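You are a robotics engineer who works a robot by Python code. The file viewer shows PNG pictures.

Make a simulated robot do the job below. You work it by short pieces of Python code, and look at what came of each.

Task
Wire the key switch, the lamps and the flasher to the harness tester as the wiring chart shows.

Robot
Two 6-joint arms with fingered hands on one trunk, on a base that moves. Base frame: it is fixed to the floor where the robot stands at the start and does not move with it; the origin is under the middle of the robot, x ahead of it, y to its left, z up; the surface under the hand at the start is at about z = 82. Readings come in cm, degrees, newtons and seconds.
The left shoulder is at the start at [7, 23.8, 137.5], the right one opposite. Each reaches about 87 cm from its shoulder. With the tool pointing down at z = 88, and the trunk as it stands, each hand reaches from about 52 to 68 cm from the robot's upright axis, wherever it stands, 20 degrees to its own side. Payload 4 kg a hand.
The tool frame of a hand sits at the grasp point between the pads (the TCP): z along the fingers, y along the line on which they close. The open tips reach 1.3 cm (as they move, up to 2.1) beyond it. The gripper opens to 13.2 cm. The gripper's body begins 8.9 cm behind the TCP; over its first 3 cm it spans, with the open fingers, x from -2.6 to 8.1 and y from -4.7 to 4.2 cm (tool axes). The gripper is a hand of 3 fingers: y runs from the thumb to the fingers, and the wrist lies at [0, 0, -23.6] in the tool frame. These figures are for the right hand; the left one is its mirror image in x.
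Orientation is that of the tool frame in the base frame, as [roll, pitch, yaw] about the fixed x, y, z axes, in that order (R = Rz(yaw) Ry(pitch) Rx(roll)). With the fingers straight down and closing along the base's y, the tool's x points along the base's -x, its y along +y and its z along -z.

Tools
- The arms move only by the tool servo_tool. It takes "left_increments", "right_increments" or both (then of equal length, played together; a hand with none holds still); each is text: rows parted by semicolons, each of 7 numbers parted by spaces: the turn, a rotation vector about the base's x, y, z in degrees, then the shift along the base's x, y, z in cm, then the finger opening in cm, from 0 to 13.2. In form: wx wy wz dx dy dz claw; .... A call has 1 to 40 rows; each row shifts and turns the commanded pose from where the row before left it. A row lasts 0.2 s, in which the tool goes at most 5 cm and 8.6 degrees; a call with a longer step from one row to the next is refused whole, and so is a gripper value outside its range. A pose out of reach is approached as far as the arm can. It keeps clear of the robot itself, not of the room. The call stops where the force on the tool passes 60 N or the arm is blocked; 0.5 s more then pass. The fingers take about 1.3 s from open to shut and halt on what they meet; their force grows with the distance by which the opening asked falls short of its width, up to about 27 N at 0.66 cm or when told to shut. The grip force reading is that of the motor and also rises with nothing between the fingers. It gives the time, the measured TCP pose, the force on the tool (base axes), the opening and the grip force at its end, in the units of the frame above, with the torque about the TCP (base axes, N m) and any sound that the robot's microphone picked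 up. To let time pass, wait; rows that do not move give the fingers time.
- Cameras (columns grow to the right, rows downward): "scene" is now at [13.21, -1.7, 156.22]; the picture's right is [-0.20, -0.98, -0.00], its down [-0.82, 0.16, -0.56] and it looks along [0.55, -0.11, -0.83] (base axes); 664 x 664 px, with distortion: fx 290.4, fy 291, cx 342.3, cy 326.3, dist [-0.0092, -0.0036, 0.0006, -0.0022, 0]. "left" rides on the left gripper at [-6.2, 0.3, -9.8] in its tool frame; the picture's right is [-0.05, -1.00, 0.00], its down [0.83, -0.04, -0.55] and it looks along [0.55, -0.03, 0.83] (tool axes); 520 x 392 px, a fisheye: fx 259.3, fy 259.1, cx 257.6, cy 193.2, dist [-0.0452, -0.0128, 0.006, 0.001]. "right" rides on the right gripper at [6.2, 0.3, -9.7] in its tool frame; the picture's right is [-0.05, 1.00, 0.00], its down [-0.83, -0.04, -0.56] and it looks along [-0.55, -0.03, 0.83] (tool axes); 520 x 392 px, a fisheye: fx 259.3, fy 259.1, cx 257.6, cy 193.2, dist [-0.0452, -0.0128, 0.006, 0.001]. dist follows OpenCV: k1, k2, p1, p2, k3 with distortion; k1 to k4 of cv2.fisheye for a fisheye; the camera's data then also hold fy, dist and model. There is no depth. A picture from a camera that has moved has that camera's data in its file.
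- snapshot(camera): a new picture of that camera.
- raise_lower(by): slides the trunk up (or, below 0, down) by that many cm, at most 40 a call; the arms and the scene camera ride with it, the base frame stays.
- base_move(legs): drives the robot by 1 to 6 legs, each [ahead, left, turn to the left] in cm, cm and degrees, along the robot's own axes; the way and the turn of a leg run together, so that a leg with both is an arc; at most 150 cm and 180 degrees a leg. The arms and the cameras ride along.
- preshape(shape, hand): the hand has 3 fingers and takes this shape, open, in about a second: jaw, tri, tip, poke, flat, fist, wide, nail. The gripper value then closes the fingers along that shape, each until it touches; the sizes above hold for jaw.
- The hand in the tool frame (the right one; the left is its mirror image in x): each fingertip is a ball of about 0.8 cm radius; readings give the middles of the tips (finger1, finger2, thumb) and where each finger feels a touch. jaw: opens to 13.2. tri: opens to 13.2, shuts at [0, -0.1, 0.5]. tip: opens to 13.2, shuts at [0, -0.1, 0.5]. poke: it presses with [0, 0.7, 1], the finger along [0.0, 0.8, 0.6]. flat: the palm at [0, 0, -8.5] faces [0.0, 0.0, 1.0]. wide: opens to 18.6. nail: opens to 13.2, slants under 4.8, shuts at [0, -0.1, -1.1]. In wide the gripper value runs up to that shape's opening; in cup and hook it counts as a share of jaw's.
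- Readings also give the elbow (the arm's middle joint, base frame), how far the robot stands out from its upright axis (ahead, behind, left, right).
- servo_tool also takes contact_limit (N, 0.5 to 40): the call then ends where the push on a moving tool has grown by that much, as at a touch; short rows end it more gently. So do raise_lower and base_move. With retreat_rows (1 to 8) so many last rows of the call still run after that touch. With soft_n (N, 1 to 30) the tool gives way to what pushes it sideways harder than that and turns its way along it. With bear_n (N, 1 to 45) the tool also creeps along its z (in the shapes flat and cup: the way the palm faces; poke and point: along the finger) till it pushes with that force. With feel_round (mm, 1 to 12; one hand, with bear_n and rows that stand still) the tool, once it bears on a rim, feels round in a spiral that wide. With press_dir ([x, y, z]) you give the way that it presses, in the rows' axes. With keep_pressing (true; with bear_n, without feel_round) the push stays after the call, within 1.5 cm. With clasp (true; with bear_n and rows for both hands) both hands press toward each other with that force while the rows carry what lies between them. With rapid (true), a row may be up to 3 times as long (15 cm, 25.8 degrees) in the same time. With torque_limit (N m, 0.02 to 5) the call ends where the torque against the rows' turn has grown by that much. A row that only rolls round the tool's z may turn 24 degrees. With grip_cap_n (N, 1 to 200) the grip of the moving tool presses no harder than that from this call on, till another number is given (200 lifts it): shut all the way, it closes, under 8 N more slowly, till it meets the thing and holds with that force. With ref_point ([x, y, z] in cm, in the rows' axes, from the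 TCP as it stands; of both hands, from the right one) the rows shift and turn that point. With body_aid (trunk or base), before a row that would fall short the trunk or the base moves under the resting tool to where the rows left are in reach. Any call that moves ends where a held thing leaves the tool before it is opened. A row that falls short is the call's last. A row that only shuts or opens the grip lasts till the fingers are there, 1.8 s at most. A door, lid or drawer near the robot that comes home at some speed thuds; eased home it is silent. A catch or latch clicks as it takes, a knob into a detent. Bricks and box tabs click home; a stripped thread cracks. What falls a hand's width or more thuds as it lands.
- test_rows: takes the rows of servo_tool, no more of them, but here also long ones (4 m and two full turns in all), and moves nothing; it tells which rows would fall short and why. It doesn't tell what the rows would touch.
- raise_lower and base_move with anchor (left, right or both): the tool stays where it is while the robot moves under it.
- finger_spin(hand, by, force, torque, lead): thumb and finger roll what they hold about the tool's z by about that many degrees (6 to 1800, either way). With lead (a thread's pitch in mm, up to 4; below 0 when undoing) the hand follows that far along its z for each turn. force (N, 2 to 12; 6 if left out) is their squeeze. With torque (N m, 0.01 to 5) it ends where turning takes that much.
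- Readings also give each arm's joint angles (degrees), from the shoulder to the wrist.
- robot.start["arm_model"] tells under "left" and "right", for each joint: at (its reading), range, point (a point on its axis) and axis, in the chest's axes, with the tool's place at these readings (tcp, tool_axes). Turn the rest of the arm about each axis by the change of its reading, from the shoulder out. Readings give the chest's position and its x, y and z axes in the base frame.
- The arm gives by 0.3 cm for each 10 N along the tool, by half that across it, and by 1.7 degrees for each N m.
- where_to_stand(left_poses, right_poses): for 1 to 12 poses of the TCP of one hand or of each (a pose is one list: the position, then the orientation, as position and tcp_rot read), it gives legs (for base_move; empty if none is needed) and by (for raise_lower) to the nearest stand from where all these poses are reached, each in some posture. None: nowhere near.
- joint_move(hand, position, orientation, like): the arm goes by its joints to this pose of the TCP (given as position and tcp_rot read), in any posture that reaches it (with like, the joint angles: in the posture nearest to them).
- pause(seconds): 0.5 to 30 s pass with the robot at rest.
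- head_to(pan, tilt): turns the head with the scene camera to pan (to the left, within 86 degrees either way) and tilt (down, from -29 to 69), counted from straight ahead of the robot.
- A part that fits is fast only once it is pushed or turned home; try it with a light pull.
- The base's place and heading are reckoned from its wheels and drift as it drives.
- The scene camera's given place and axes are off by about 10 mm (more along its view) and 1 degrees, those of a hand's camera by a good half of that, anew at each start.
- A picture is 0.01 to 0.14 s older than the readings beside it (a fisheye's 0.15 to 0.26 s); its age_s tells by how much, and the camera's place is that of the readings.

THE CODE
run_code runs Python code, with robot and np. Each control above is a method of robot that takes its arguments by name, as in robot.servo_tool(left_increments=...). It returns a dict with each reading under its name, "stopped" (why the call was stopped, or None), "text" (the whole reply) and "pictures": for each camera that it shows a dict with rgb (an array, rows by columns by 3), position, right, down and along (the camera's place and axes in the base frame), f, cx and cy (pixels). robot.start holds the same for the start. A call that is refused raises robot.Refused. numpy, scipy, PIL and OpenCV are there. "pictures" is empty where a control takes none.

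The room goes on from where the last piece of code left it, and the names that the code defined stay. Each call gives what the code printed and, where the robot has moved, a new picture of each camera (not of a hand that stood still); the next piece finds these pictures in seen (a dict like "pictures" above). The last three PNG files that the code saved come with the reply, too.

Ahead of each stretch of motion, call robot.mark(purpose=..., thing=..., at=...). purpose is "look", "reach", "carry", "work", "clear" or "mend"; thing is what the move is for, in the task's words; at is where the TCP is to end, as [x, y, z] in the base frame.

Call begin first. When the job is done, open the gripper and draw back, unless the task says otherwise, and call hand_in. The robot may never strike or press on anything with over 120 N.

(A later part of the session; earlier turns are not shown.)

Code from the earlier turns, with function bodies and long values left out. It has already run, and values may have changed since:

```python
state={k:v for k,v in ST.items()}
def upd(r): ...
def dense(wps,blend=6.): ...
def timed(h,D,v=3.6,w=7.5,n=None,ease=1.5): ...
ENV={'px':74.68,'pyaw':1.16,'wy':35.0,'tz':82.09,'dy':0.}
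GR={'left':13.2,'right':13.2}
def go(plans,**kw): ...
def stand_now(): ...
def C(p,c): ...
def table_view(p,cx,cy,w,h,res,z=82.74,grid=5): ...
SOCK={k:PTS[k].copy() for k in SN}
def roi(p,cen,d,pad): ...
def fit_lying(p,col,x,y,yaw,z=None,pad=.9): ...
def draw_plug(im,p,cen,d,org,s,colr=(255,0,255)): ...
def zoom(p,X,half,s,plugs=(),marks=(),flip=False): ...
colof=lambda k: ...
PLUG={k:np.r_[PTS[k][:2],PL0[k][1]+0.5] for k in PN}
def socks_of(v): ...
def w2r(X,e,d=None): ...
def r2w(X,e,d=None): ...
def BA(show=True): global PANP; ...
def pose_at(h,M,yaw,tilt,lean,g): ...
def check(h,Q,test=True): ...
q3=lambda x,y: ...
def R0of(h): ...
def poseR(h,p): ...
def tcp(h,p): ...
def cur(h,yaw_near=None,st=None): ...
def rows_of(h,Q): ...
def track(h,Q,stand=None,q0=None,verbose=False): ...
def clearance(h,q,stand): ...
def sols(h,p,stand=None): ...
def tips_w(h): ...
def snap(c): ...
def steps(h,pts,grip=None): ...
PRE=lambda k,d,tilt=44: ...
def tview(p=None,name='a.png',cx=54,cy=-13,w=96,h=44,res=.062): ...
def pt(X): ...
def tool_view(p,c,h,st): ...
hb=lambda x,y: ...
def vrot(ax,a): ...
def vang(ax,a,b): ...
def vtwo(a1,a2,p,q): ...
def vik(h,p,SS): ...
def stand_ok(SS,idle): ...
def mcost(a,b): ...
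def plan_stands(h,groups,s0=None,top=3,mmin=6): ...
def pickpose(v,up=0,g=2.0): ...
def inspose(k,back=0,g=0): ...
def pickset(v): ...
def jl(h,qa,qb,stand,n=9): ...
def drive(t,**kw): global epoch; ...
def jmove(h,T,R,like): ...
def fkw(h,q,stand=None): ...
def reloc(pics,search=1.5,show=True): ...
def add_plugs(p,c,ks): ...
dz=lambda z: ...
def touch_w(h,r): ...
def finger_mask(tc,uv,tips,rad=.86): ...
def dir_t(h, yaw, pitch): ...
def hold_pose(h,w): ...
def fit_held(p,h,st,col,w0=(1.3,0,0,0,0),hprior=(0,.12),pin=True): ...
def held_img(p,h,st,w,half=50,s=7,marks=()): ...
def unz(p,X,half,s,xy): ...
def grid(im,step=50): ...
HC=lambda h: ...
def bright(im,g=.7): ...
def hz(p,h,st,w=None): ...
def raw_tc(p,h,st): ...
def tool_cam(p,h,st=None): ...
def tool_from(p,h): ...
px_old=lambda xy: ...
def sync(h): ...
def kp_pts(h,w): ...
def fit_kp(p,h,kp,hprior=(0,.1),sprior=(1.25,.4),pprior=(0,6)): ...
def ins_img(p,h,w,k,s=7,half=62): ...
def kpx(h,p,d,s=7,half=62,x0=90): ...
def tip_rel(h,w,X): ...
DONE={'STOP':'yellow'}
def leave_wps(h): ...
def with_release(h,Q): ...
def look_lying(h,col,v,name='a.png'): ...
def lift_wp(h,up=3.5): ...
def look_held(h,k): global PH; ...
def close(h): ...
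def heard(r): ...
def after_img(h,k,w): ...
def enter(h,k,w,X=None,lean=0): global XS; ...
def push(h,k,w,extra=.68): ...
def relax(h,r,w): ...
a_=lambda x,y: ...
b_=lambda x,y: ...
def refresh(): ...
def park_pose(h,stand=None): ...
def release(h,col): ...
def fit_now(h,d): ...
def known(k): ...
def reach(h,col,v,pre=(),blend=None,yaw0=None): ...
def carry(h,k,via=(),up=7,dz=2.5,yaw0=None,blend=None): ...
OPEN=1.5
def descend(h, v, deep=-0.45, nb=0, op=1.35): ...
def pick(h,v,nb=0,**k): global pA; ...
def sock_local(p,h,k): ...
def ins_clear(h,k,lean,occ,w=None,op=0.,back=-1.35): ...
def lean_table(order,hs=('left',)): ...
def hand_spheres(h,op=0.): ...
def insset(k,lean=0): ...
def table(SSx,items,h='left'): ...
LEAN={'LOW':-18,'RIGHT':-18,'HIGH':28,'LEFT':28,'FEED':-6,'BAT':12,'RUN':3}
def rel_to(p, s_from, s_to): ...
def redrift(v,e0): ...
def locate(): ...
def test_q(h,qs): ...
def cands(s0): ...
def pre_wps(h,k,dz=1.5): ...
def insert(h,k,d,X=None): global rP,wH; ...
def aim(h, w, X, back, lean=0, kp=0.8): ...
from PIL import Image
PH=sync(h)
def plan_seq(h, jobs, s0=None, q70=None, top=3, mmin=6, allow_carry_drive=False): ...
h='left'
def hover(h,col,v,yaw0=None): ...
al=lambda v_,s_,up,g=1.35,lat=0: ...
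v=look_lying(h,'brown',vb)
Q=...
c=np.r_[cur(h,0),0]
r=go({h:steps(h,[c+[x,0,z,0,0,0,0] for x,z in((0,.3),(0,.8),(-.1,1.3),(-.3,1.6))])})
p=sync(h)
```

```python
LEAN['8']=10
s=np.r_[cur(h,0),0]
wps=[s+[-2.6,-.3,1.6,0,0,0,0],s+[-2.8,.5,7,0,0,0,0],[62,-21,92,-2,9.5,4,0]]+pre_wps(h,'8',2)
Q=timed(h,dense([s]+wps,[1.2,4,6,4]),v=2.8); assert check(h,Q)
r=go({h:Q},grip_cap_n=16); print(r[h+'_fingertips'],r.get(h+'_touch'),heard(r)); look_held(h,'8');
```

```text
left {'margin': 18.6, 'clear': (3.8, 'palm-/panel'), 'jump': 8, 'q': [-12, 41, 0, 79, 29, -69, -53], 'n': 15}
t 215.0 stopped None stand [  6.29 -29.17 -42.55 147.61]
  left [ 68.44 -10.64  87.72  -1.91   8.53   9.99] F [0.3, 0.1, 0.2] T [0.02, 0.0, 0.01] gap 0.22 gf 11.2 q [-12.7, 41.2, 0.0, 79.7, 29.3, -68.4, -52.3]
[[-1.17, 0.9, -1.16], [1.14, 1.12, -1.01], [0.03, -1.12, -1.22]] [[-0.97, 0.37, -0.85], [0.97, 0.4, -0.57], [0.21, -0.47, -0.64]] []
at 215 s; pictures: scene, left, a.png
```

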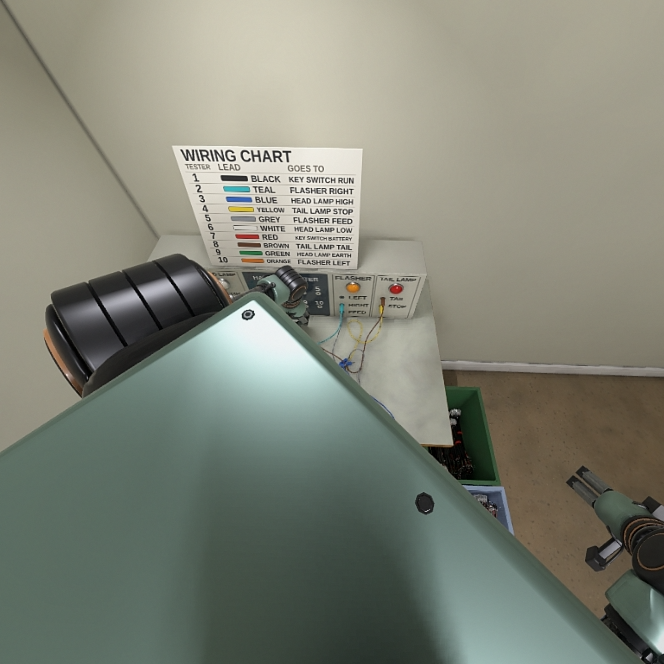

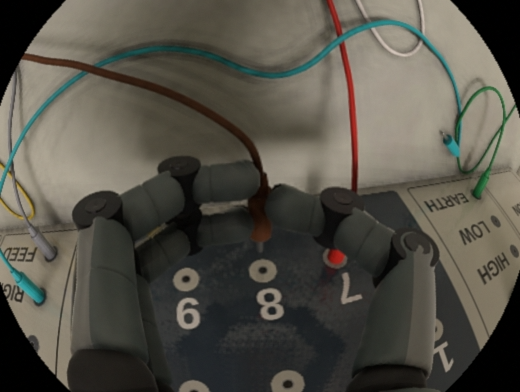

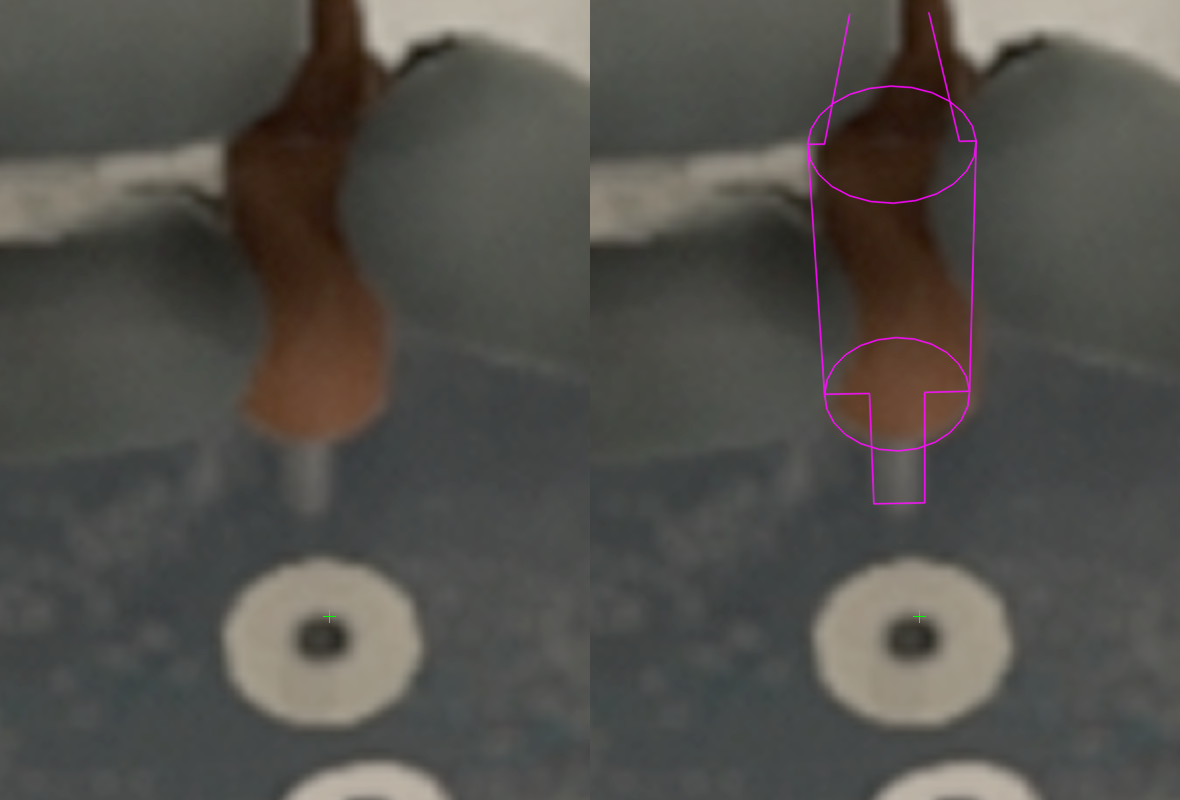

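```python
d={'tip':(309,515),'front':(311,443),'neck':(305,143)}
w=fit_now(h,d)
for L in(8,12,15): print(L,ins_clear(h,'8',L,list(DONE),w=w),ins_clear(h,'8',L,list(DONE),w=w,op=.7),aim(h,w,SOCK['8'],0,L))
Image.fromarray(np.hstack([ins_img(PH,h,None,'8')[:800,140:730],ins_img(PH,h,w,'8')[:800,140:730]])).save('a.png')
```

```text
hold [ 0.91 -0.08  0.14  3.54  2.8 ] res [ 0.33 -0.54 -0.48  0.79  0.35 -0.29 -0.14 -0.57  0.47  0.35]
8 ((0.75879746086466, '7'), 0.26622282567084254) ((0.40125245723436775, '7'), 0.30945719316503273) [ 70.71 -10.46  87.71  -1.34   6.76   7.98   0.  ]
12 ((0.9699640470237604, '7'), 0.2662228256708332) ((0.6665777135941594, '7'), 0.30945719316503695) [ 70.71 -10.45  87.72  -1.38   6.51  11.98   0.  ]
15 ((1.1332410861547464, '7'), 0.266222825670831) ((0.8675578305561585, '7'), 0.30945719316501896) [ 70.71 -10.44  87.72  -1.43   6.31  14.97   0.  ]
at 215 s; pictures: a.png
```

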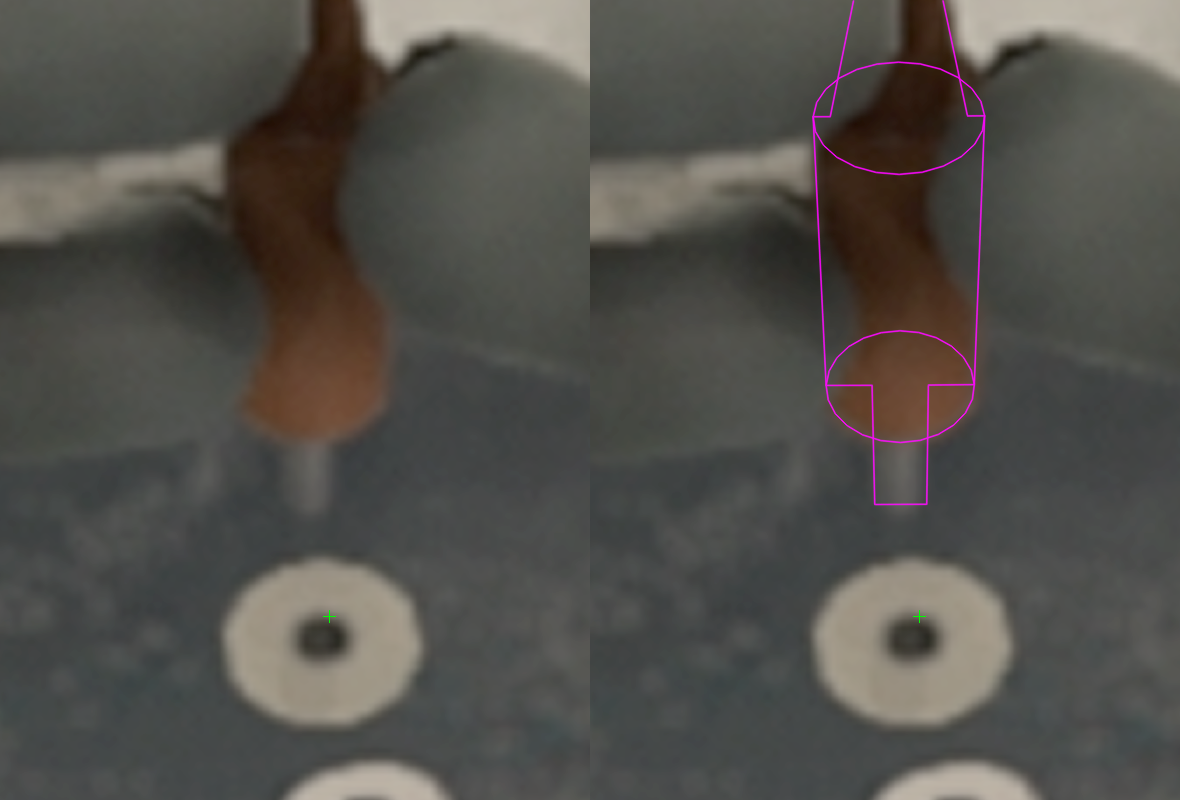

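```python
insert('left','8',d)
```

```text
hold [ 0.91 -0.08  0.14  3.54  2.8 ] res [ 0.33 -0.54 -0.48  0.79  0.35 -0.29 -0.14 -0.57  0.47  0.35]
panel shift [ 0.21 -0.07  0.1 ] ['8', '9'] rms 0.4
tip rel [-2.26 -0.1   0.12]
t 217.3 stopped None stand [  6.27 -29.09 -42.54 147.59]
  left [ 71.1  -10.43  87.81  -1.51   6.39   9.74] F [-4.1, -0.1, 0.1] T [0.03, 0.01, 0.03] gap 0.22 gf 15.6 q [-5.6, 40.7, 0.0, 71.2, 31.1, -69.7, -58.0]
entered [ 0.46  0.11 -0.07] []
t 219.0 stopped None stand [  5.91 -28.95 -42.54 147.56]
  left [ 72.2  -10.28  87.76  -1.24   6.29   9.64] F [-10.5, -0.7, -0.2] T [0.0, -0.01, 0.05] gap 0.1 gf 25.1 q [-2.6, 40.2, 0.0, 67.6, 30.9, -69.6, -60.2]
pushed [ 1.54  0.07 -0.07] ['heard: snap'] [[-1.26, 0.79, -1.17], [1.14, 1.12, -1.01], [-0.01, -1.07, -1.15]]
t 219.8 stopped None stand [  6.2  -29.02 -42.56 147.72]
  left [ 72.2  -10.29  87.79  -1.33   6.39   9.64] F [-3.8, 0.5, -0.4] T [0.0, 0.04, 0.06] gap 0.04 gf 25.1 q [-3.5, 40.5, 0.0, 68.7, 31.0, -69.6, -59.6]
relaxed [1.45 0.17 0.07] []
SEATED
at 220 s; pictures: scene, left, a.png
```

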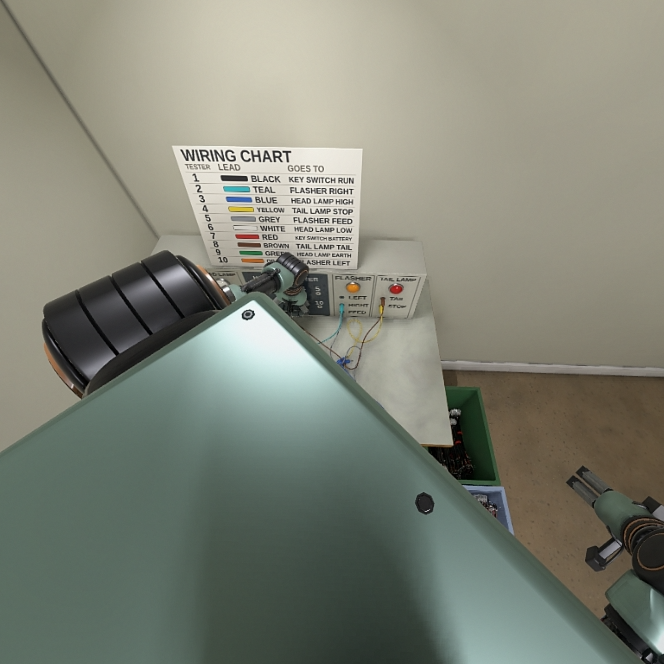

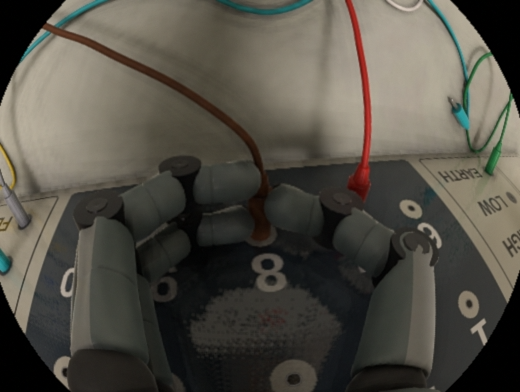

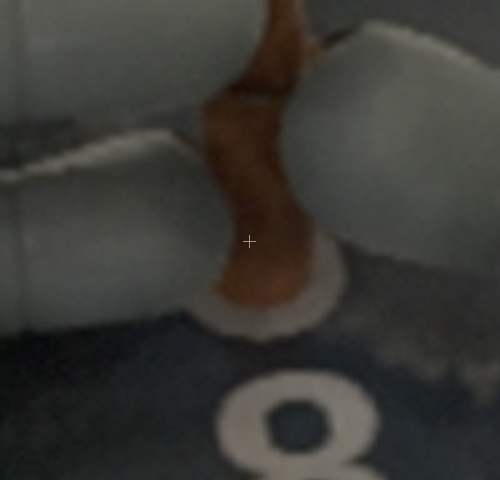

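```python
release(h,'brown')
p=tview(cx=60,cy=-33,w=30,h=28,res=.03)
pl=snap('left'); Image.fromarray(bright(np.array(Image.fromarray(pl['rgb']).resize((1300,980),Image.LANCZOS)))).save('b.png')
wa,wb=known('whiteA'),known('whiteB'); print(wa,wb,known('greenA'))
plan_seq('left',[(wa,'6',-10),(wb,'LOW',-18)],top=2)
plan_seq('left',[(wa,'6',-10),(wb,'LOW',-18),(known('greenA'),'9',10)],top=3)
plan_seq('left',[(known('greenA'),'9',10),(known('orangeA'),'10',10),(wa,'6',-10),(wb,'LOW',-18)],top=2)
```

```text
released [[-1.15, 1.75, -1.06], [1.22, 1.74, -1.13], [0.02, -1.78, -1.27]] []
[  40.81  -14.66 -149.91] [  38.9   -11.33 -149.35] [ 51.49  30.45 148.24]
left cost 21.6
    6 [14.0, -21.6, -30.0, 147.7] m15 q7 147->-63
    LOW [14.0, -21.6, -30.0, 147.7] m17 q7 148->-92
left cost 21.7
    6 [12.0, -21.6, -30.0, 147.7] m19 q7 148->-66
    LOW [12.0, -21.6, -30.0, 147.7] m18 q7 149->-94
left cost 27.0
    6 [14.0, -25.6, -25.0, 147.7] m20 q7 143->-71
    LOW [14.0, -25.6, -25.0, 147.7] m22 q7 144->-100
    9 [14.0, -25.6, -25.0, 147.7] m16 q7 45->-63
left cost 27.0
    6 [10.0, -23.6, -30.0, 147.7] m18 q7 149->-71
    LOW [10.0, -23.6, -30.0, 147.7] m15 q7 150->-101
    9 [10.0, -23.6, -30.0, 147.7] m16 q7 44->-60
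left cost 27.0
    6 [12.0, -25.6, -25.0, 147.7] m23 q7 143->-74
    LOW [12.0, -25.6, -25.0, 147.7] m21 q7 145->-102
    9 [12.0, -25.6, -25.0, 147.7] m16 q7 42->-64
left cost 32.9
    9 [8.0, -23.6, -20.0, 147.7] m11 q7 41->-65
    10 [8.0, -23.6, -20.0, 147.7] m6 q7 33->-61
    6 [8.0, -23.6, -20.0, 147.7] m15 q7 138->-82
    LOW [8.0, -23.6, -20.0, 147.7] m13 q7 139->-106
left cost 34.6
    9 [8.0, -23.6, -20.0, 147.7] m11 q7 41->-65
    10 [8.0, -23.6, -20.0, 147.7] m6 q7 33->-61
    6 [8.0, -23.6, -20.0, 147.7] m15 q7 138->-82
    LOW [8.0, -23.6, -20.0, 143.0] m14 q7 141->-96
at 221 s; pictures: scene, left, a.png, b.png
```

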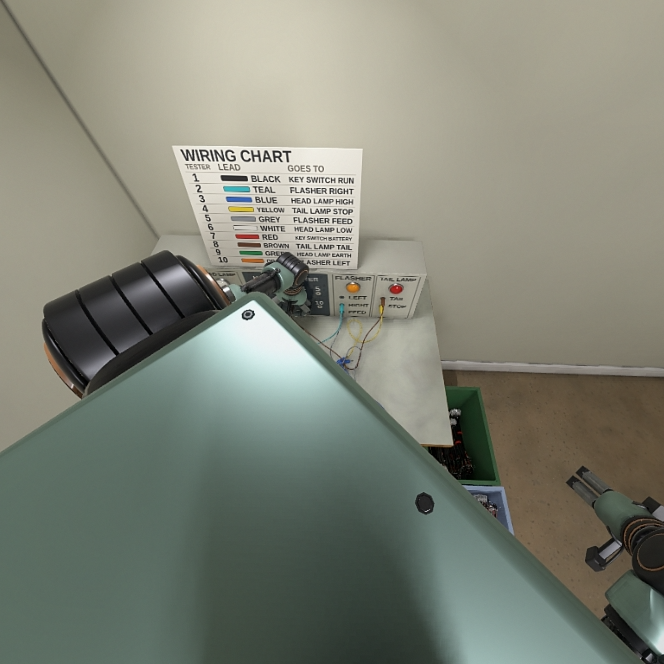

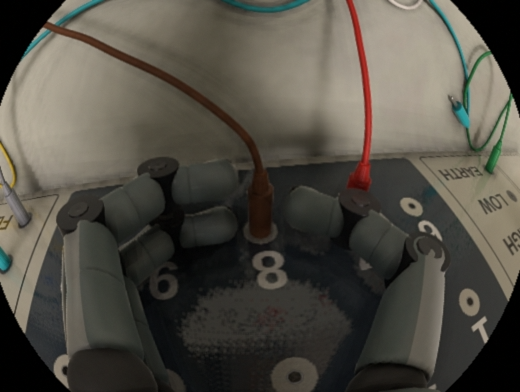

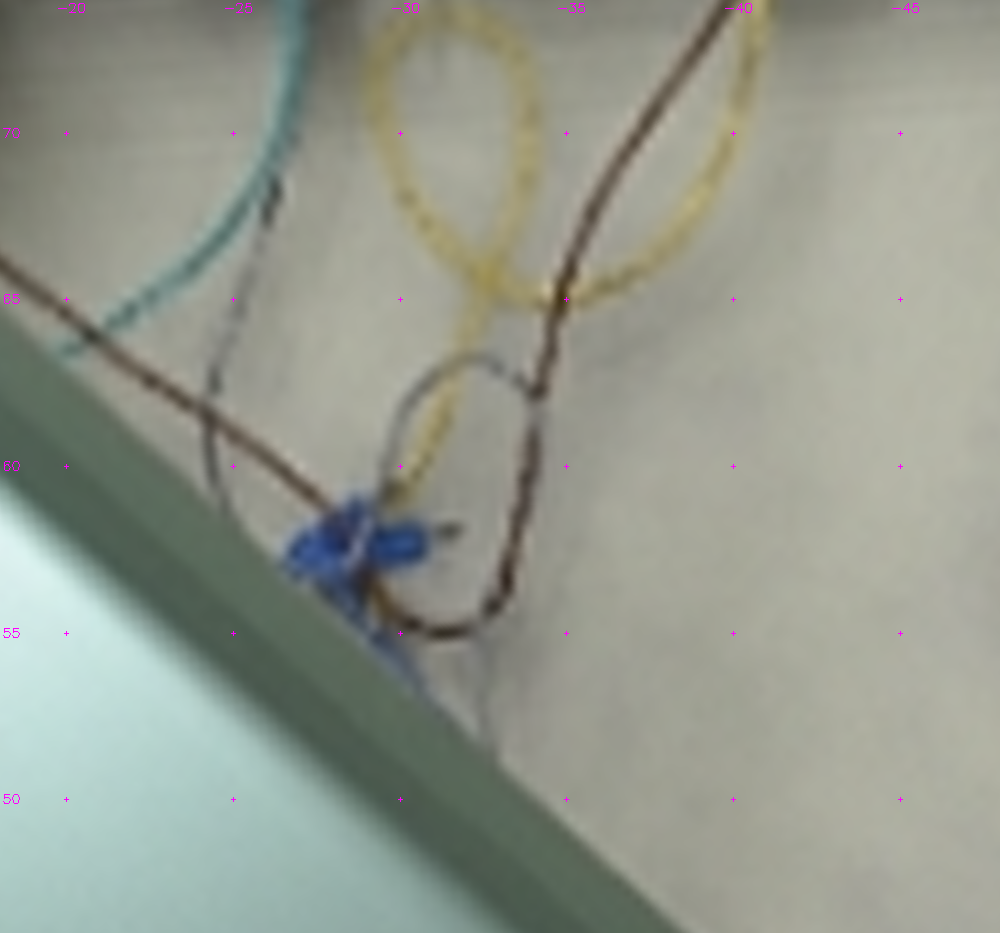

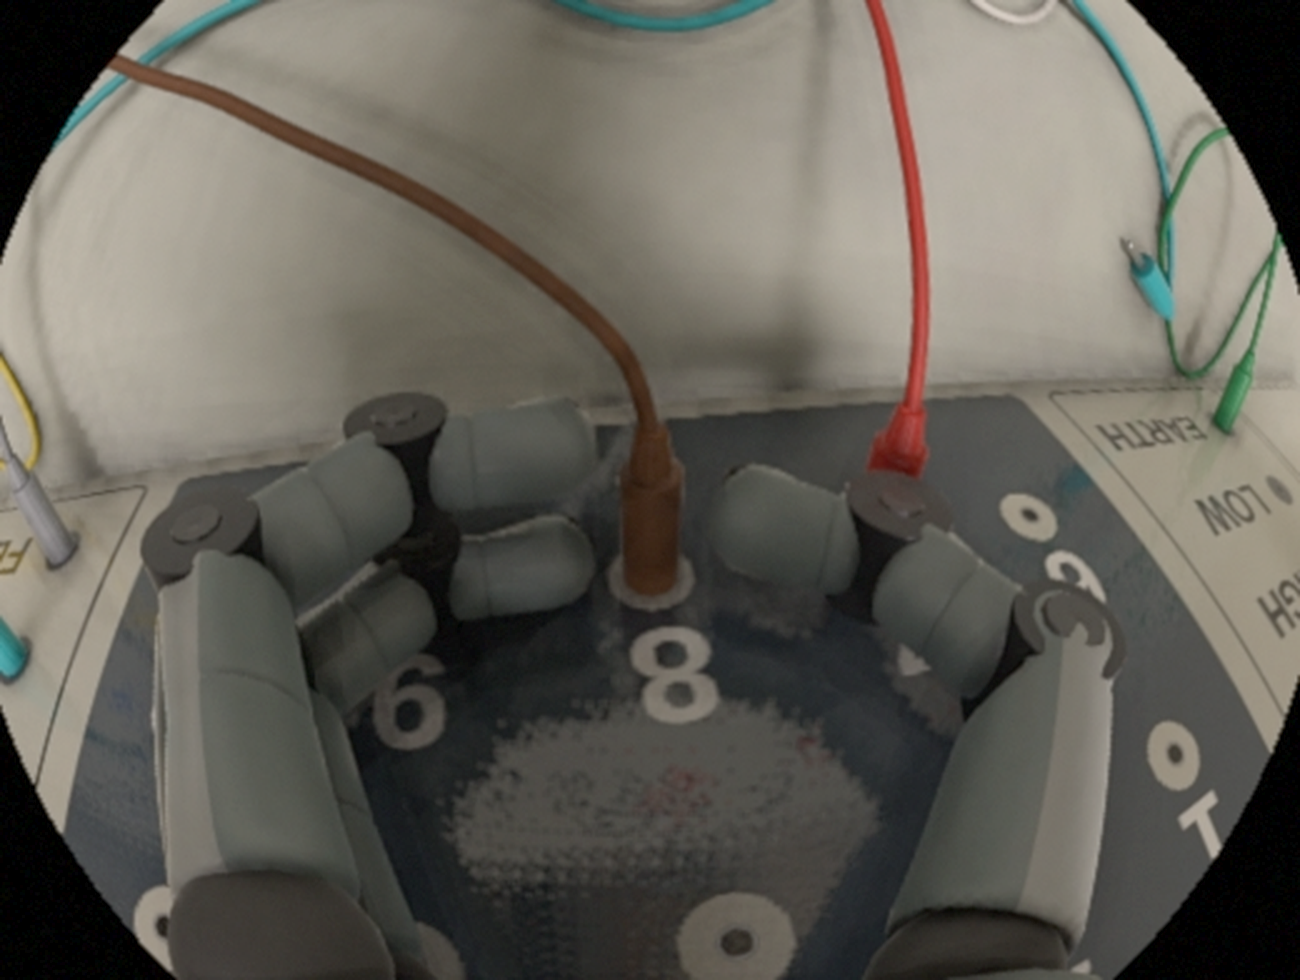

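```python
LEAN.update({'6':-10,'9':10,'10':9})
def margins(h,SS,items):
    M={}
    for k in items:
        if isinstance(k,tuple): nm,vv=k; g=pickset(vv)
        elif k in PLUG: nm=k; g=pickset(known(k))
        else: nm=k; g=insset(k,LEAN.get(k,0))
        M[nm]=np.min([vik(h,p,SS)[0] for p in g],0)
    return M
g_=np.meshgrid(np.arange(-4,19,1.),np.arange(-34,-4,1.),np.arange(-45,16,2.5),[134,138,142,145,147.7],indexing='ij'); SS=np.stack([a.ravel() for a in g_],1)
SS=SS[stand_ok(SS,'right')]
allk=['whiteA','whiteB','6','LOW','greenA','9','orangeA','orangeB','10','LEFT','blackA','blackB','1','2','3','4','5','redB','BAT','RUN','HIGH','yellowA']
M=margins(h,SS,allk)
def bestS(keys,n=3,mask=None):
    m=np.min([M[k] for k in keys],0)
    if mask is not None: m=np.where(mask,m,-99)
    for i in np.argsort(-m)[:n]: print(SS[i].tolist(),'min %.0f'%m[i],{k:int(M[k][i]) for k in allk})
bestS(['whiteA','whiteB','6','LOW','greenA','9','orangeA','10'])
print(); bestS(['whiteA','whiteB','6','LOW','greenA','9','orangeA','10'],mask=SS[:,3]>147)
print(); bestS(['blackA','RUN','redB','BAT'])
print(); bestS(['1','2','3','4','5','LEFT','HIGH'])
```

```text
[7.0, -24.0, -20.0, 147.7] min 8 {'whiteA': 17, 'whiteB': 22, '6': 23, 'LOW': 8, 'greenA': 7, '9': 15, 'orangeA': 8, 'orangeB': 0, '10': 9, 'LEFT': -99, 'blackA': 13, 'blackB': 4, '1': 28, '2': 25, '3': 23, '4': 23, '5': 14, 'redB': 39, 'BAT': 18, 'RUN': -2, 'HIGH': 29, 'yellowA': -99}
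[8.0, -23.0, -20.0, 147.7] min 7 {'whiteA': 13, 'whiteB': 20, '6': 26, 'LOW': 14, 'greenA': 13, '9': 15, 'orangeA': 7, 'orangeB': -99, '10': 8, 'LEFT': -99, 'blackA': 9, 'blackB': 0, '1': 27, '2': 24, '3': 23, '4': 21, '5': 11, 'redB': 38, 'BAT': 22, 'RUN': 8, 'HIGH': 29, 'yellowA': -99}
[7.0, -23.0, -20.0, 147.7] min 7 {'whiteA': 14, 'whiteB': 21, '6': 23, 'LOW': 10, 'greenA': 10, '9': 14, 'orangeA': 9, 'orangeB': -99, '10': 7, 'LEFT': -99, 'blackA': 10, 'blackB': 1, '1': 27, '2': 24, '3': 23, '4': 21, '5': 12, 'redB': 40, 'BAT': 20, 'RUN': 2, 'HIGH': 29, 'yellowA': -99}

[7.0, -24.0, -20.0, 147.7] min 8 {'whiteA': 17, 'whiteB': 22, '6': 23, 'LOW': 8, 'greenA': 7, '9': 15, 'orangeA': 8, 'orangeB': 0, '10': 9, 'LEFT': -99, 'blackA': 13, 'blackB': 4, '1': 28, '2': 25, '3': 23, '4': 23, '5': 14, 'redB': 39, 'BAT': 18, 'RUN': -2, 'HIGH': 29, 'yellowA': -99}
[8.0, -23.0, -20.0, 147.7] min 7 {'whiteA': 13, 'whiteB': 20, '6': 26, 'LOW': 14, 'greenA': 13, '9': 15, 'orangeA': 7, 'orangeB': -99, '10': 8, 'LEFT': -99, 'blackA': 9, 'blackB': 0, '1': 27, '2': 24, '3': 23, '4': 21, '5': 11, 'redB': 38, 'BAT': 22, 'RUN': 8, 'HIGH': 29, 'yellowA': -99}
[7.0, -23.0, -20.0, 147.7] min 7 {'whiteA': 14, 'whiteB': 21, '6': 23, 'LOW': 10, 'greenA': 10, '9': 14, 'orangeA': 9, 'orangeB': -99, '10': 7, 'LEFT': -99, 'blackA': 10, 'blackB': 1, '1': 27, '2': 24, '3': 23, '4': 21, '5': 12, 'redB': 40, 'BAT': 20, 'RUN': 2, 'HIGH': 29, 'yellowA': -99}

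[3.0, -16.0, -32.5, 145.0] min 18 {'whiteA': 16, 'whiteB': 14, '6': 29, 'LOW': 21, 'greenA': -99, '9': 16, 'orangeA': -99, 'orangeB': -99, '10': 9, 'LEFT': -99, 'blackA': 20, 'blackB': 11, '1': 28, '2': 23, '3': 20, '4': 19, '5': 20, 'redB': 27, 'BAT': 19, 'RUN': 18, 'HIGH': 28, 'yellowA': -99}
[5.0, -16.0, -32.5, 147.7] min 18 {'whiteA': 18, 'whiteB': 16, '6': 28, 'LOW': 21, 'greenA': -99, '9': 16, 'orangeA': -99, 'orangeB': -99, '10': 8, 'LEFT': -99, 'blackA': 18, 'blackB': 8, '1': 31, '2': 26, '3': 24, '4': 23, '5': 23, 'redB': 28, 'BAT': 25, 'RUN': 18, 'HIGH': 31, 'yellowA': -99}
[8.0, -23.0, -25.0, 145.0] min 18 {'whiteA': 17, 'whiteB': 20, '6': 33, 'LOW': 22, 'greenA': 21, '9': 24, 'orangeA': -99, 'orangeB': -99, '10': 16, 'LEFT': -4, 'blackA': 18, 'blackB': 7, '1': 29, '2': 23, '3': 19, '4': 17, '5': 17, 'redB': 23, 'BAT': 25, 'RUN': 17, 'HIGH': 29, 'yellowA': -99}

[7.0, -31.0, -30.0, 147.7] min 18 {'whiteA': 12, 'whiteB': 9, '6': 24, 'LOW': -99, 'greenA': -99, '9': 29, 'orangeA': -12, 'orangeB': -18, '10': 27, 'LEFT': 18, 'blackA': 37, 'blackB': 33, '1': 38, '2': 40, '3': 36, '4': 30, '5': 25, 'redB': 9, 'BAT': 5, 'RUN': -99, 'HIGH': 30, 'yellowA': -99}
[6.0, -30.0, -32.5, 147.7] min 18 {'whiteA': 9, 'whiteB': 6, '6': 24, 'LOW': -99, 'greenA': -99, '9': 28, 'orangeA': -13, 'orangeB': -19, '10': 26, 'LEFT': 17, 'blackA': 38, 'blackB': 34, '1': 37, '2': 40, '3': 38, '4': 31, '5': 26, 'redB': 6, 'BAT': 4, 'RUN': -99, 'HIGH': 30, 'yellowA': -99}
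[7.0, -29.0, -32.5, 147.7] min 18 {'whiteA': 9, 'whiteB': 6, '6': 27, 'LOW': -3, 'greenA': -99, '9': 30, 'orangeA': -16, 'orangeB': -20, '10': 28, 'LEFT': 17, 'blackA': 37, 'blackB': 33, '1': 36, '2': 42, '3': 37, '4': 30, '5': 25, 'redB': 4, 'BAT': 12, 'RUN': -99, 'HIGH': 30, 'yellowA': 0}
at 221 s; pictures: none, as the robot has not moved
```

```python
ST=(8.0,-23.8,-20.0,147.7)
s=np.r_[cur(h,0),GR[h]]; g=np.r_[62,-9.5,95,12,9.5,0,OPEN]
Q=timed(h,dense([s]+leave_wps(h)+[g],[1.5,3]),v=3.4); t=track(h,Q); print(t)
s0=np.array(stand_now())
for f in np.linspace(0,1,5):
    st=s0+(np.array(ST)-s0)*f; print(np.round(st,1),clearance(h,np.array(t['q'],float),st),clearance('right',np.array(state['right_joint angles']),st))
```

```text
{'margin': 21.0, 'clear': (-0.0, 'hand/panel'), 'jump': 16, 'q': [-45, 72, 0, 105, 48, -49, -9], 'n': 6}
[  6.2 -29.  -42.5 147.7] (np.float64(9.559151266312378), 'fin/panel') (np.float64(29.632390856521987), 'fin/table')
[  6.7 -27.7 -36.9 147.7] (np.float64(10.628742507252804), 'fin/panel') (np.float64(28.65074110958464), 'fin/table')
[  7.1 -26.4 -31.3 147.7] (np.float64(11.519423710980067), 'elbow/wall') (np.float64(28.33093516346519), 'fin/table')
[  7.6 -25.1 -25.6 147.7] (np.float64(7.314146955445526), 'elbow/wall') (np.float64(28.325927618730354), 'fin/table')
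[  8.  -23.8 -20.  147.7] (np.float64(3.561963600628996), 'elbow/wall') (np.float64(28.32092761873036), 'fin/table')
at 221 s; pictures: none, as the robot has not moved
```

```python
g=np.r_[62,-15,93.5,20,9.5,0,OPEN]
Q=timed(h,dense([s]+leave_wps(h)+[g],[1.5,3]),v=3.4); t=track(h,Q); print(t,clearance(h,np.array(t['q'],float),ST))
assert clearance(h,np.array(t['q'],float),ST)[0]>6 and check(h,Q)
go({h:Q}); pblue=sync(h)
robot.mark(purpose='reach',thing='green lead',at=tcp(h,pickpose(known('greenA'))).tolist())
drive(ST); r=upd(robot.head_to(pan=28,tilt=55)); p=locate(); tview(p,cx=53,cy=-8,w=90,h=44,res=.062)
Image.fromarray(bright(np.array(Image.fromarray(pblue['rgb']).resize((1300,980),Image.LANCZOS)))).save('b.png')
```

```text
{'margin': 39.2, 'clear': (-0.0, 'hand/panel'), 'jump': 10, 'q': [-27, 50, 0, 104, 36, -70, -14], 'n': 7} (np.float64(8.396062019978128), 'elbow/wall')
left {'margin': 39.2, 'clear': (-0.0, 'hand/panel'), 'jump': 10, 'q': [-27, 50, 0, 104, 36, -70, -14], 'n': 7}
t 222.9 stopped None stand [  6.19 -29.02 -42.55 147.72]
  left [ 61.82 -15.03  93.31  19.97   9.7    0.39] F [-0.3, 0.0, -0.3] T [-0.01, -0.01, 0.01] gap 1.6 gf 0.0 q [-27.6, 50.3, 0.0, 104.2, 35.9, -69.8, -12.8]
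drive None [  7.81 -23.72 -19.93 147.63] [7.81, -24.32, -20.0]
reloc n 15 drift [ 0.18 -0.02 -0.24] change [ 0.16 -0.68  0.72] rms 1.4
at 226 s; pictures: scene, right, left, a.png, b.png
```

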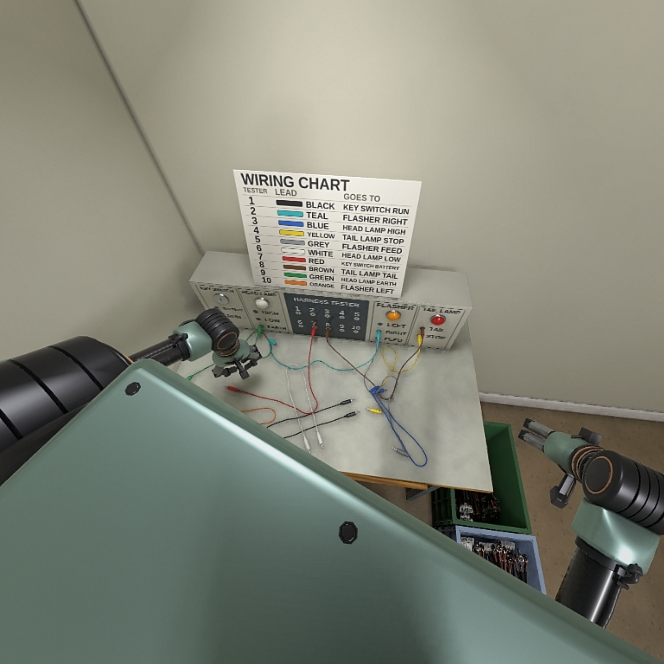

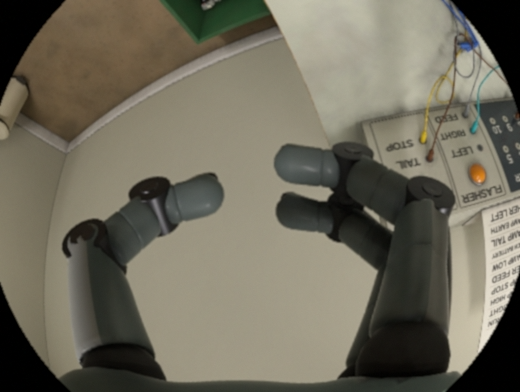

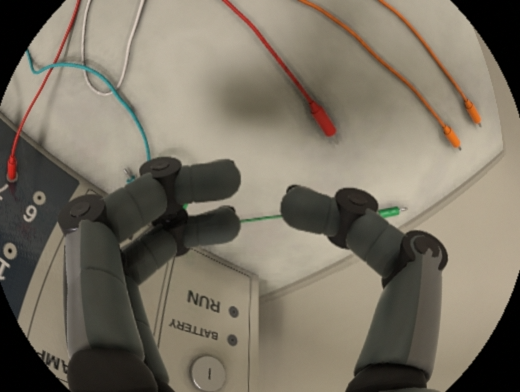

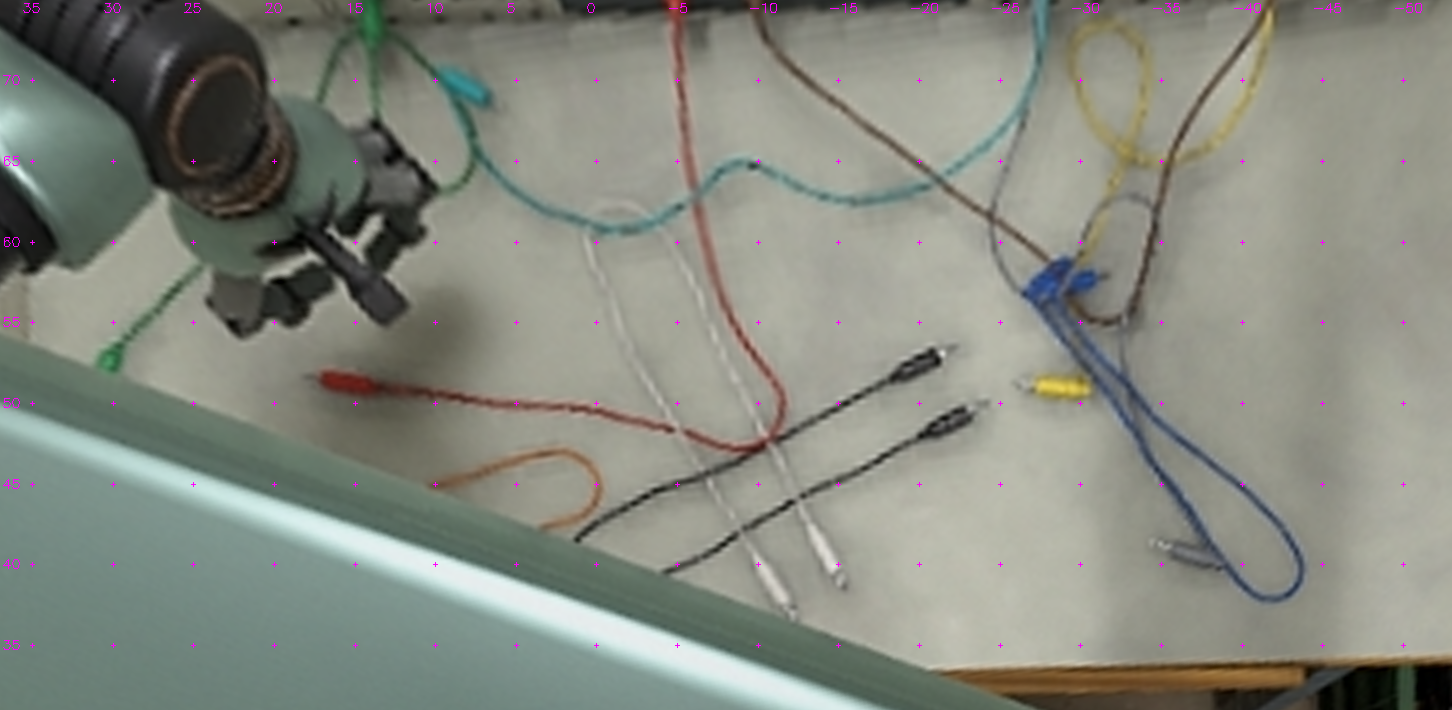

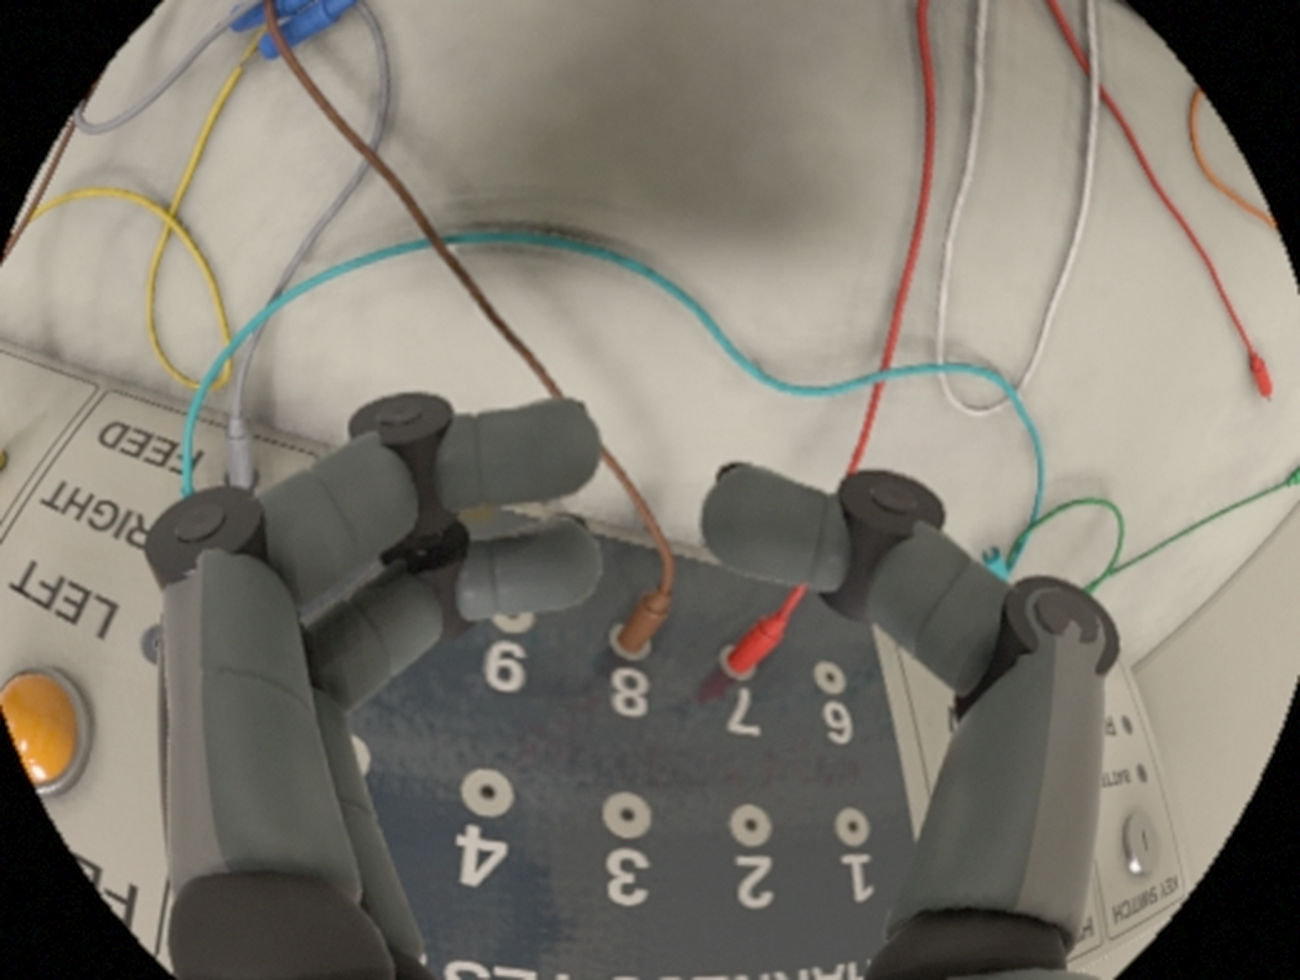

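```python
occ=list(DONE)
def lt(k,oc,ls=(-35,-25,-15,-8,0,8,15,25,35)):
    print(k,[(l,round(min(ins_clear(h,k,l,oc)[0][0],ins_clear(h,k,l,oc,op=.7)[0][0]),1),min(ins_clear(h,k,l,oc)[0],ins_clear(h,k,l,oc,op=.7)[0])[1]) for l in ls])
lt('6',occ+['2']); lt('9',occ+['2']); lt('10',occ+['2','9']); lt('2',occ); lt('1',occ+['2','6']); lt('3',occ+['2','9']); lt('4',occ+['3','9','10']); lt('5',occ+['4','10','LEFT']); lt('LEFT',occ+['10']); lt('LOW',occ); lt('HIGH',occ+['LOW']); lt('RUN',occ+['LOW','HIGH']); lt('BAT',occ+['RUN','LOW','HIGH'])
pl=snap('left'); Image.fromarray(bright(pl['rgb'][20:260,0:260])).resize((1040,960),Image.LANCZOS).save('a.png')
```

```text
6 [(-35, 0.4, 'lamp'), (-25, 0.5, '2'), (-15, 0.3, '2'), (-8, 0.1, '2'), (0, -0.3, '2'), (8, -0.8, '2'), (15, -1.0, '2'), (25, -1.3, '7'), (35, -1.1, '7')]
9 [(-35, -1.3, '2'), (-25, -1.2, '8'), (-15, -1.0, '8'), (-8, -0.5, '8'), (0, -0.1, '8'), (8, 0.4, '8'), (15, 0.9, '8'), (25, 1.6, '8'), (35, 2.2, '8')]
10 [(-35, -0.8, '9'), (-25, -1.2, '9'), (-15, -1.0, '9'), (-8, -0.5, '9'), (0, -0.1, '9'), (8, 0.4, '9'), (15, -0.1, 'RIGHT'), (25, -0.3, 'RIGHT'), (35, -0.7, 'RIGHT')]
2 [(-35, 4.5, 'lamp'), (-25, 5.7, '7'), (-15, 6.0, '7'), (-8, 6.2, '7'), (0, 6.2, '7'), (8, 6.1, '7'), (15, 5.8, '8'), (25, 5.2, '8'), (35, 4.6, '8')]
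1 [(-35, 1.5, 'lamp'), (-25, 1.7, '2'), (-15, 1.1, '2'), (-8, 0.7, '2'), (0, 0.1, '2'), (8, -0.3, '2'), (15, -0.8, '2'), (25, -1.3, '2'), (35, -1.1, '2')]
3 [(-35, -0.8, '2'), (-25, -1.2, '2'), (-15, -1.0, '2'), (-8, -0.5, '2'), (0, -0.1, '2'), (8, 0.4, '2'), (15, 0.9, '2'), (25, 1.6, '2'), (35, 2.2, '2')]
4 [(-35, -0.8, '3'), (-25, -1.2, '3'), (-15, -1.0, '3'), (-8, -0.5, '3'), (0, -0.1, '3'), (8, 0.4, '3'), (15, 0.9, '3'), (25, 1.6, '3'), (35, 2.2, '3')]
5 [(-35, -0.8, '4'), (-25, -1.2, '4'), (-15, -1.0, '4'), (-8, -0.5, '4'), (0, -0.1, '4'), (8, 0.4, '4'), (15, 0.9, '4'), (25, 1.1, 'LEFT'), (35, 0.1, 'LEFT')]
LEFT [(-35, -0.7, 'lamp'), (-25, -0.9, 'lamp'), (-15, -0.8, 'lamp'), (-8, -0.7, 'lamp'), (0, -0.5, 'lamp'), (8, -0.3, 'lamp'), (15, 0.1, 'lamp'), (25, 0.6, 'lamp'), (35, 1.0, 'lamp')]
LOW [(-35, 0.4, 'lamp'), (-25, 0.6, 'lamp'), (-15, 0.6, 'lamp'), (-8, 0.3, 'lamp'), (0, -0.0, 'lamp'), (8, -0.4, 'lamp'), (15, -0.6, 'lamp'), (25, -0.7, 'lamp'), (35, -0.7, 'lamp')]
HIGH [(-35, -0.7, 'lamp'), (-25, -0.9, 'lamp'), (-15, -0.8, 'lamp'), (-8, -0.7, 'lamp'), (0, -0.5, 'lamp'), (8, -0.3, 'lamp'), (15, 0.1, 'lamp'), (25, 0.6, 'lamp'), (35, 1.0, 'lamp')]
RUN [(-35, -4.9, 'wall'), (-25, -1.5, 'wall'), (-15, 0.6, 'lamp'), (-8, 0.7, 'lamp'), (0, 0.6, 'lamp'), (8, 0.5, 'lamp'), (15, 0.4, 'lamp'), (25, 0.4, 'lamp'), (35, 0.4, 'lamp')]
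BAT [(-35, -4.9, 'wall'), (-25, -1.5, 'wall'), (-15, 0.0, 'lamp'), (-8, 0.1, 'lamp'), (0, 0.2, 'lamp'), (8, 0.4, 'lamp'), (15, 0.5, 'lamp'), (25, 0.7, 'lamp'), (35, 0.9, 'lamp')]
at 226 s; pictures: a.png
```

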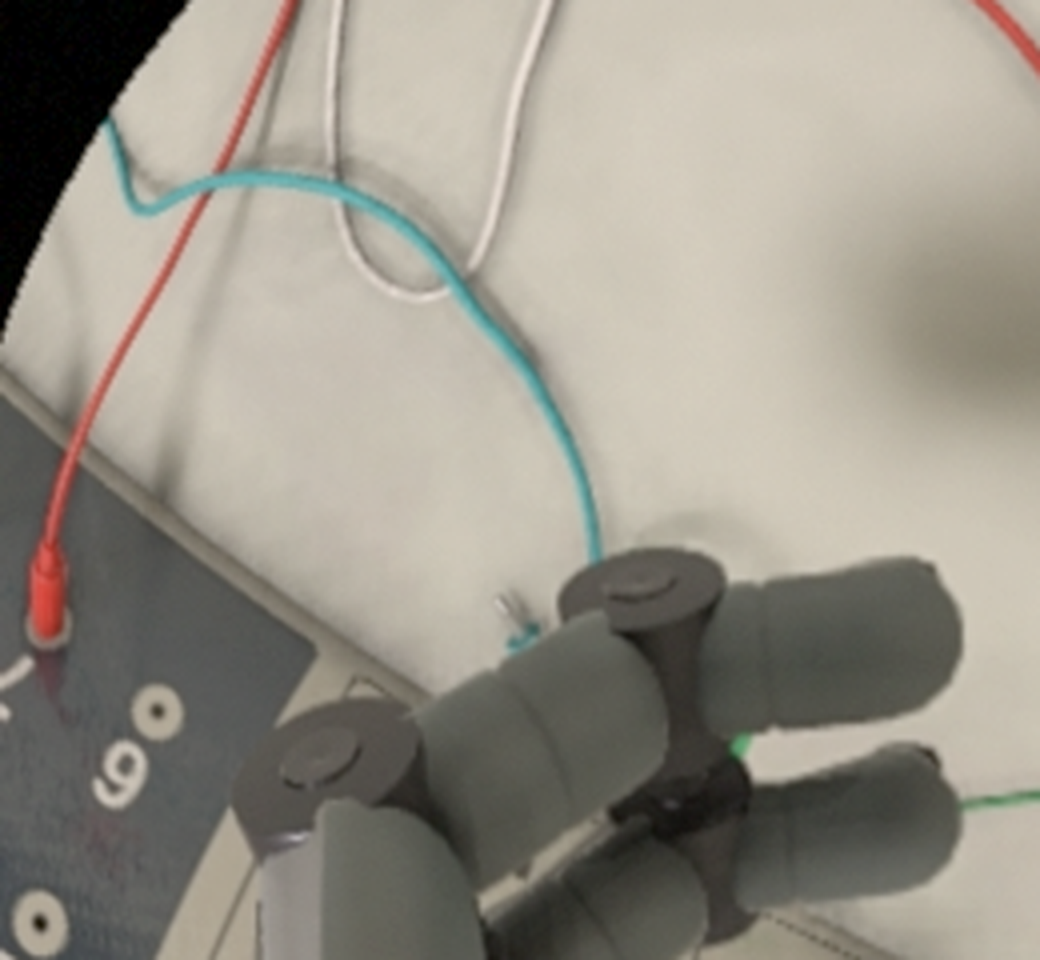

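```python
sync(h); s=np.r_[cur(h,40),GR[h]]; print(s)
robot.mark(purpose='mend',thing='teal lead',at=[63,4.5,82.0])
g=np.r_[62.6,4.2,85.6,52,3,0,OPEN]
Q=timed(h,dense([s,g+[-1,1,3,-3,2,0,0],g],[2.5]),v=2.8); assert check(h,Q)
go({h:Q}); p=sync(h); pt1=p
im,f=table_view(C(p,'left'),65,6,20,18,.02,z=ENV['tz']+.2); Image.fromarray(bright(im)).save('a.png')
Image.fromarray(bright(np.array(Image.fromarray(p['rgb']).resize((1300,980),Image.LANCZOS)))).save('b.png')
```

```text
[53.93 10.76 93.33 42.55  9.51  0.37  1.5 ]
left {'margin': 36.8, 'clear': (5.9, 'fin/panel'), 'jump': 8, 'q': [4, 26, 0, 69, 24, -74, -26], 'n': 7}
t 228.1 stopped None stand [  7.79 -23.81 -19.93 147.61]
  left [62.42  3.92 85.57 52.09  3.   -0.1 ] F [0.1, 0.5, 0.1] T [-0.01, 0.01, -0.02] gap 1.6 gf 0.1 q [3.2, 26.2, 0.0, 70.9, 24.2, -74.6, -25.8]
at 228 s; pictures: scene, left, a.png, b.png
```

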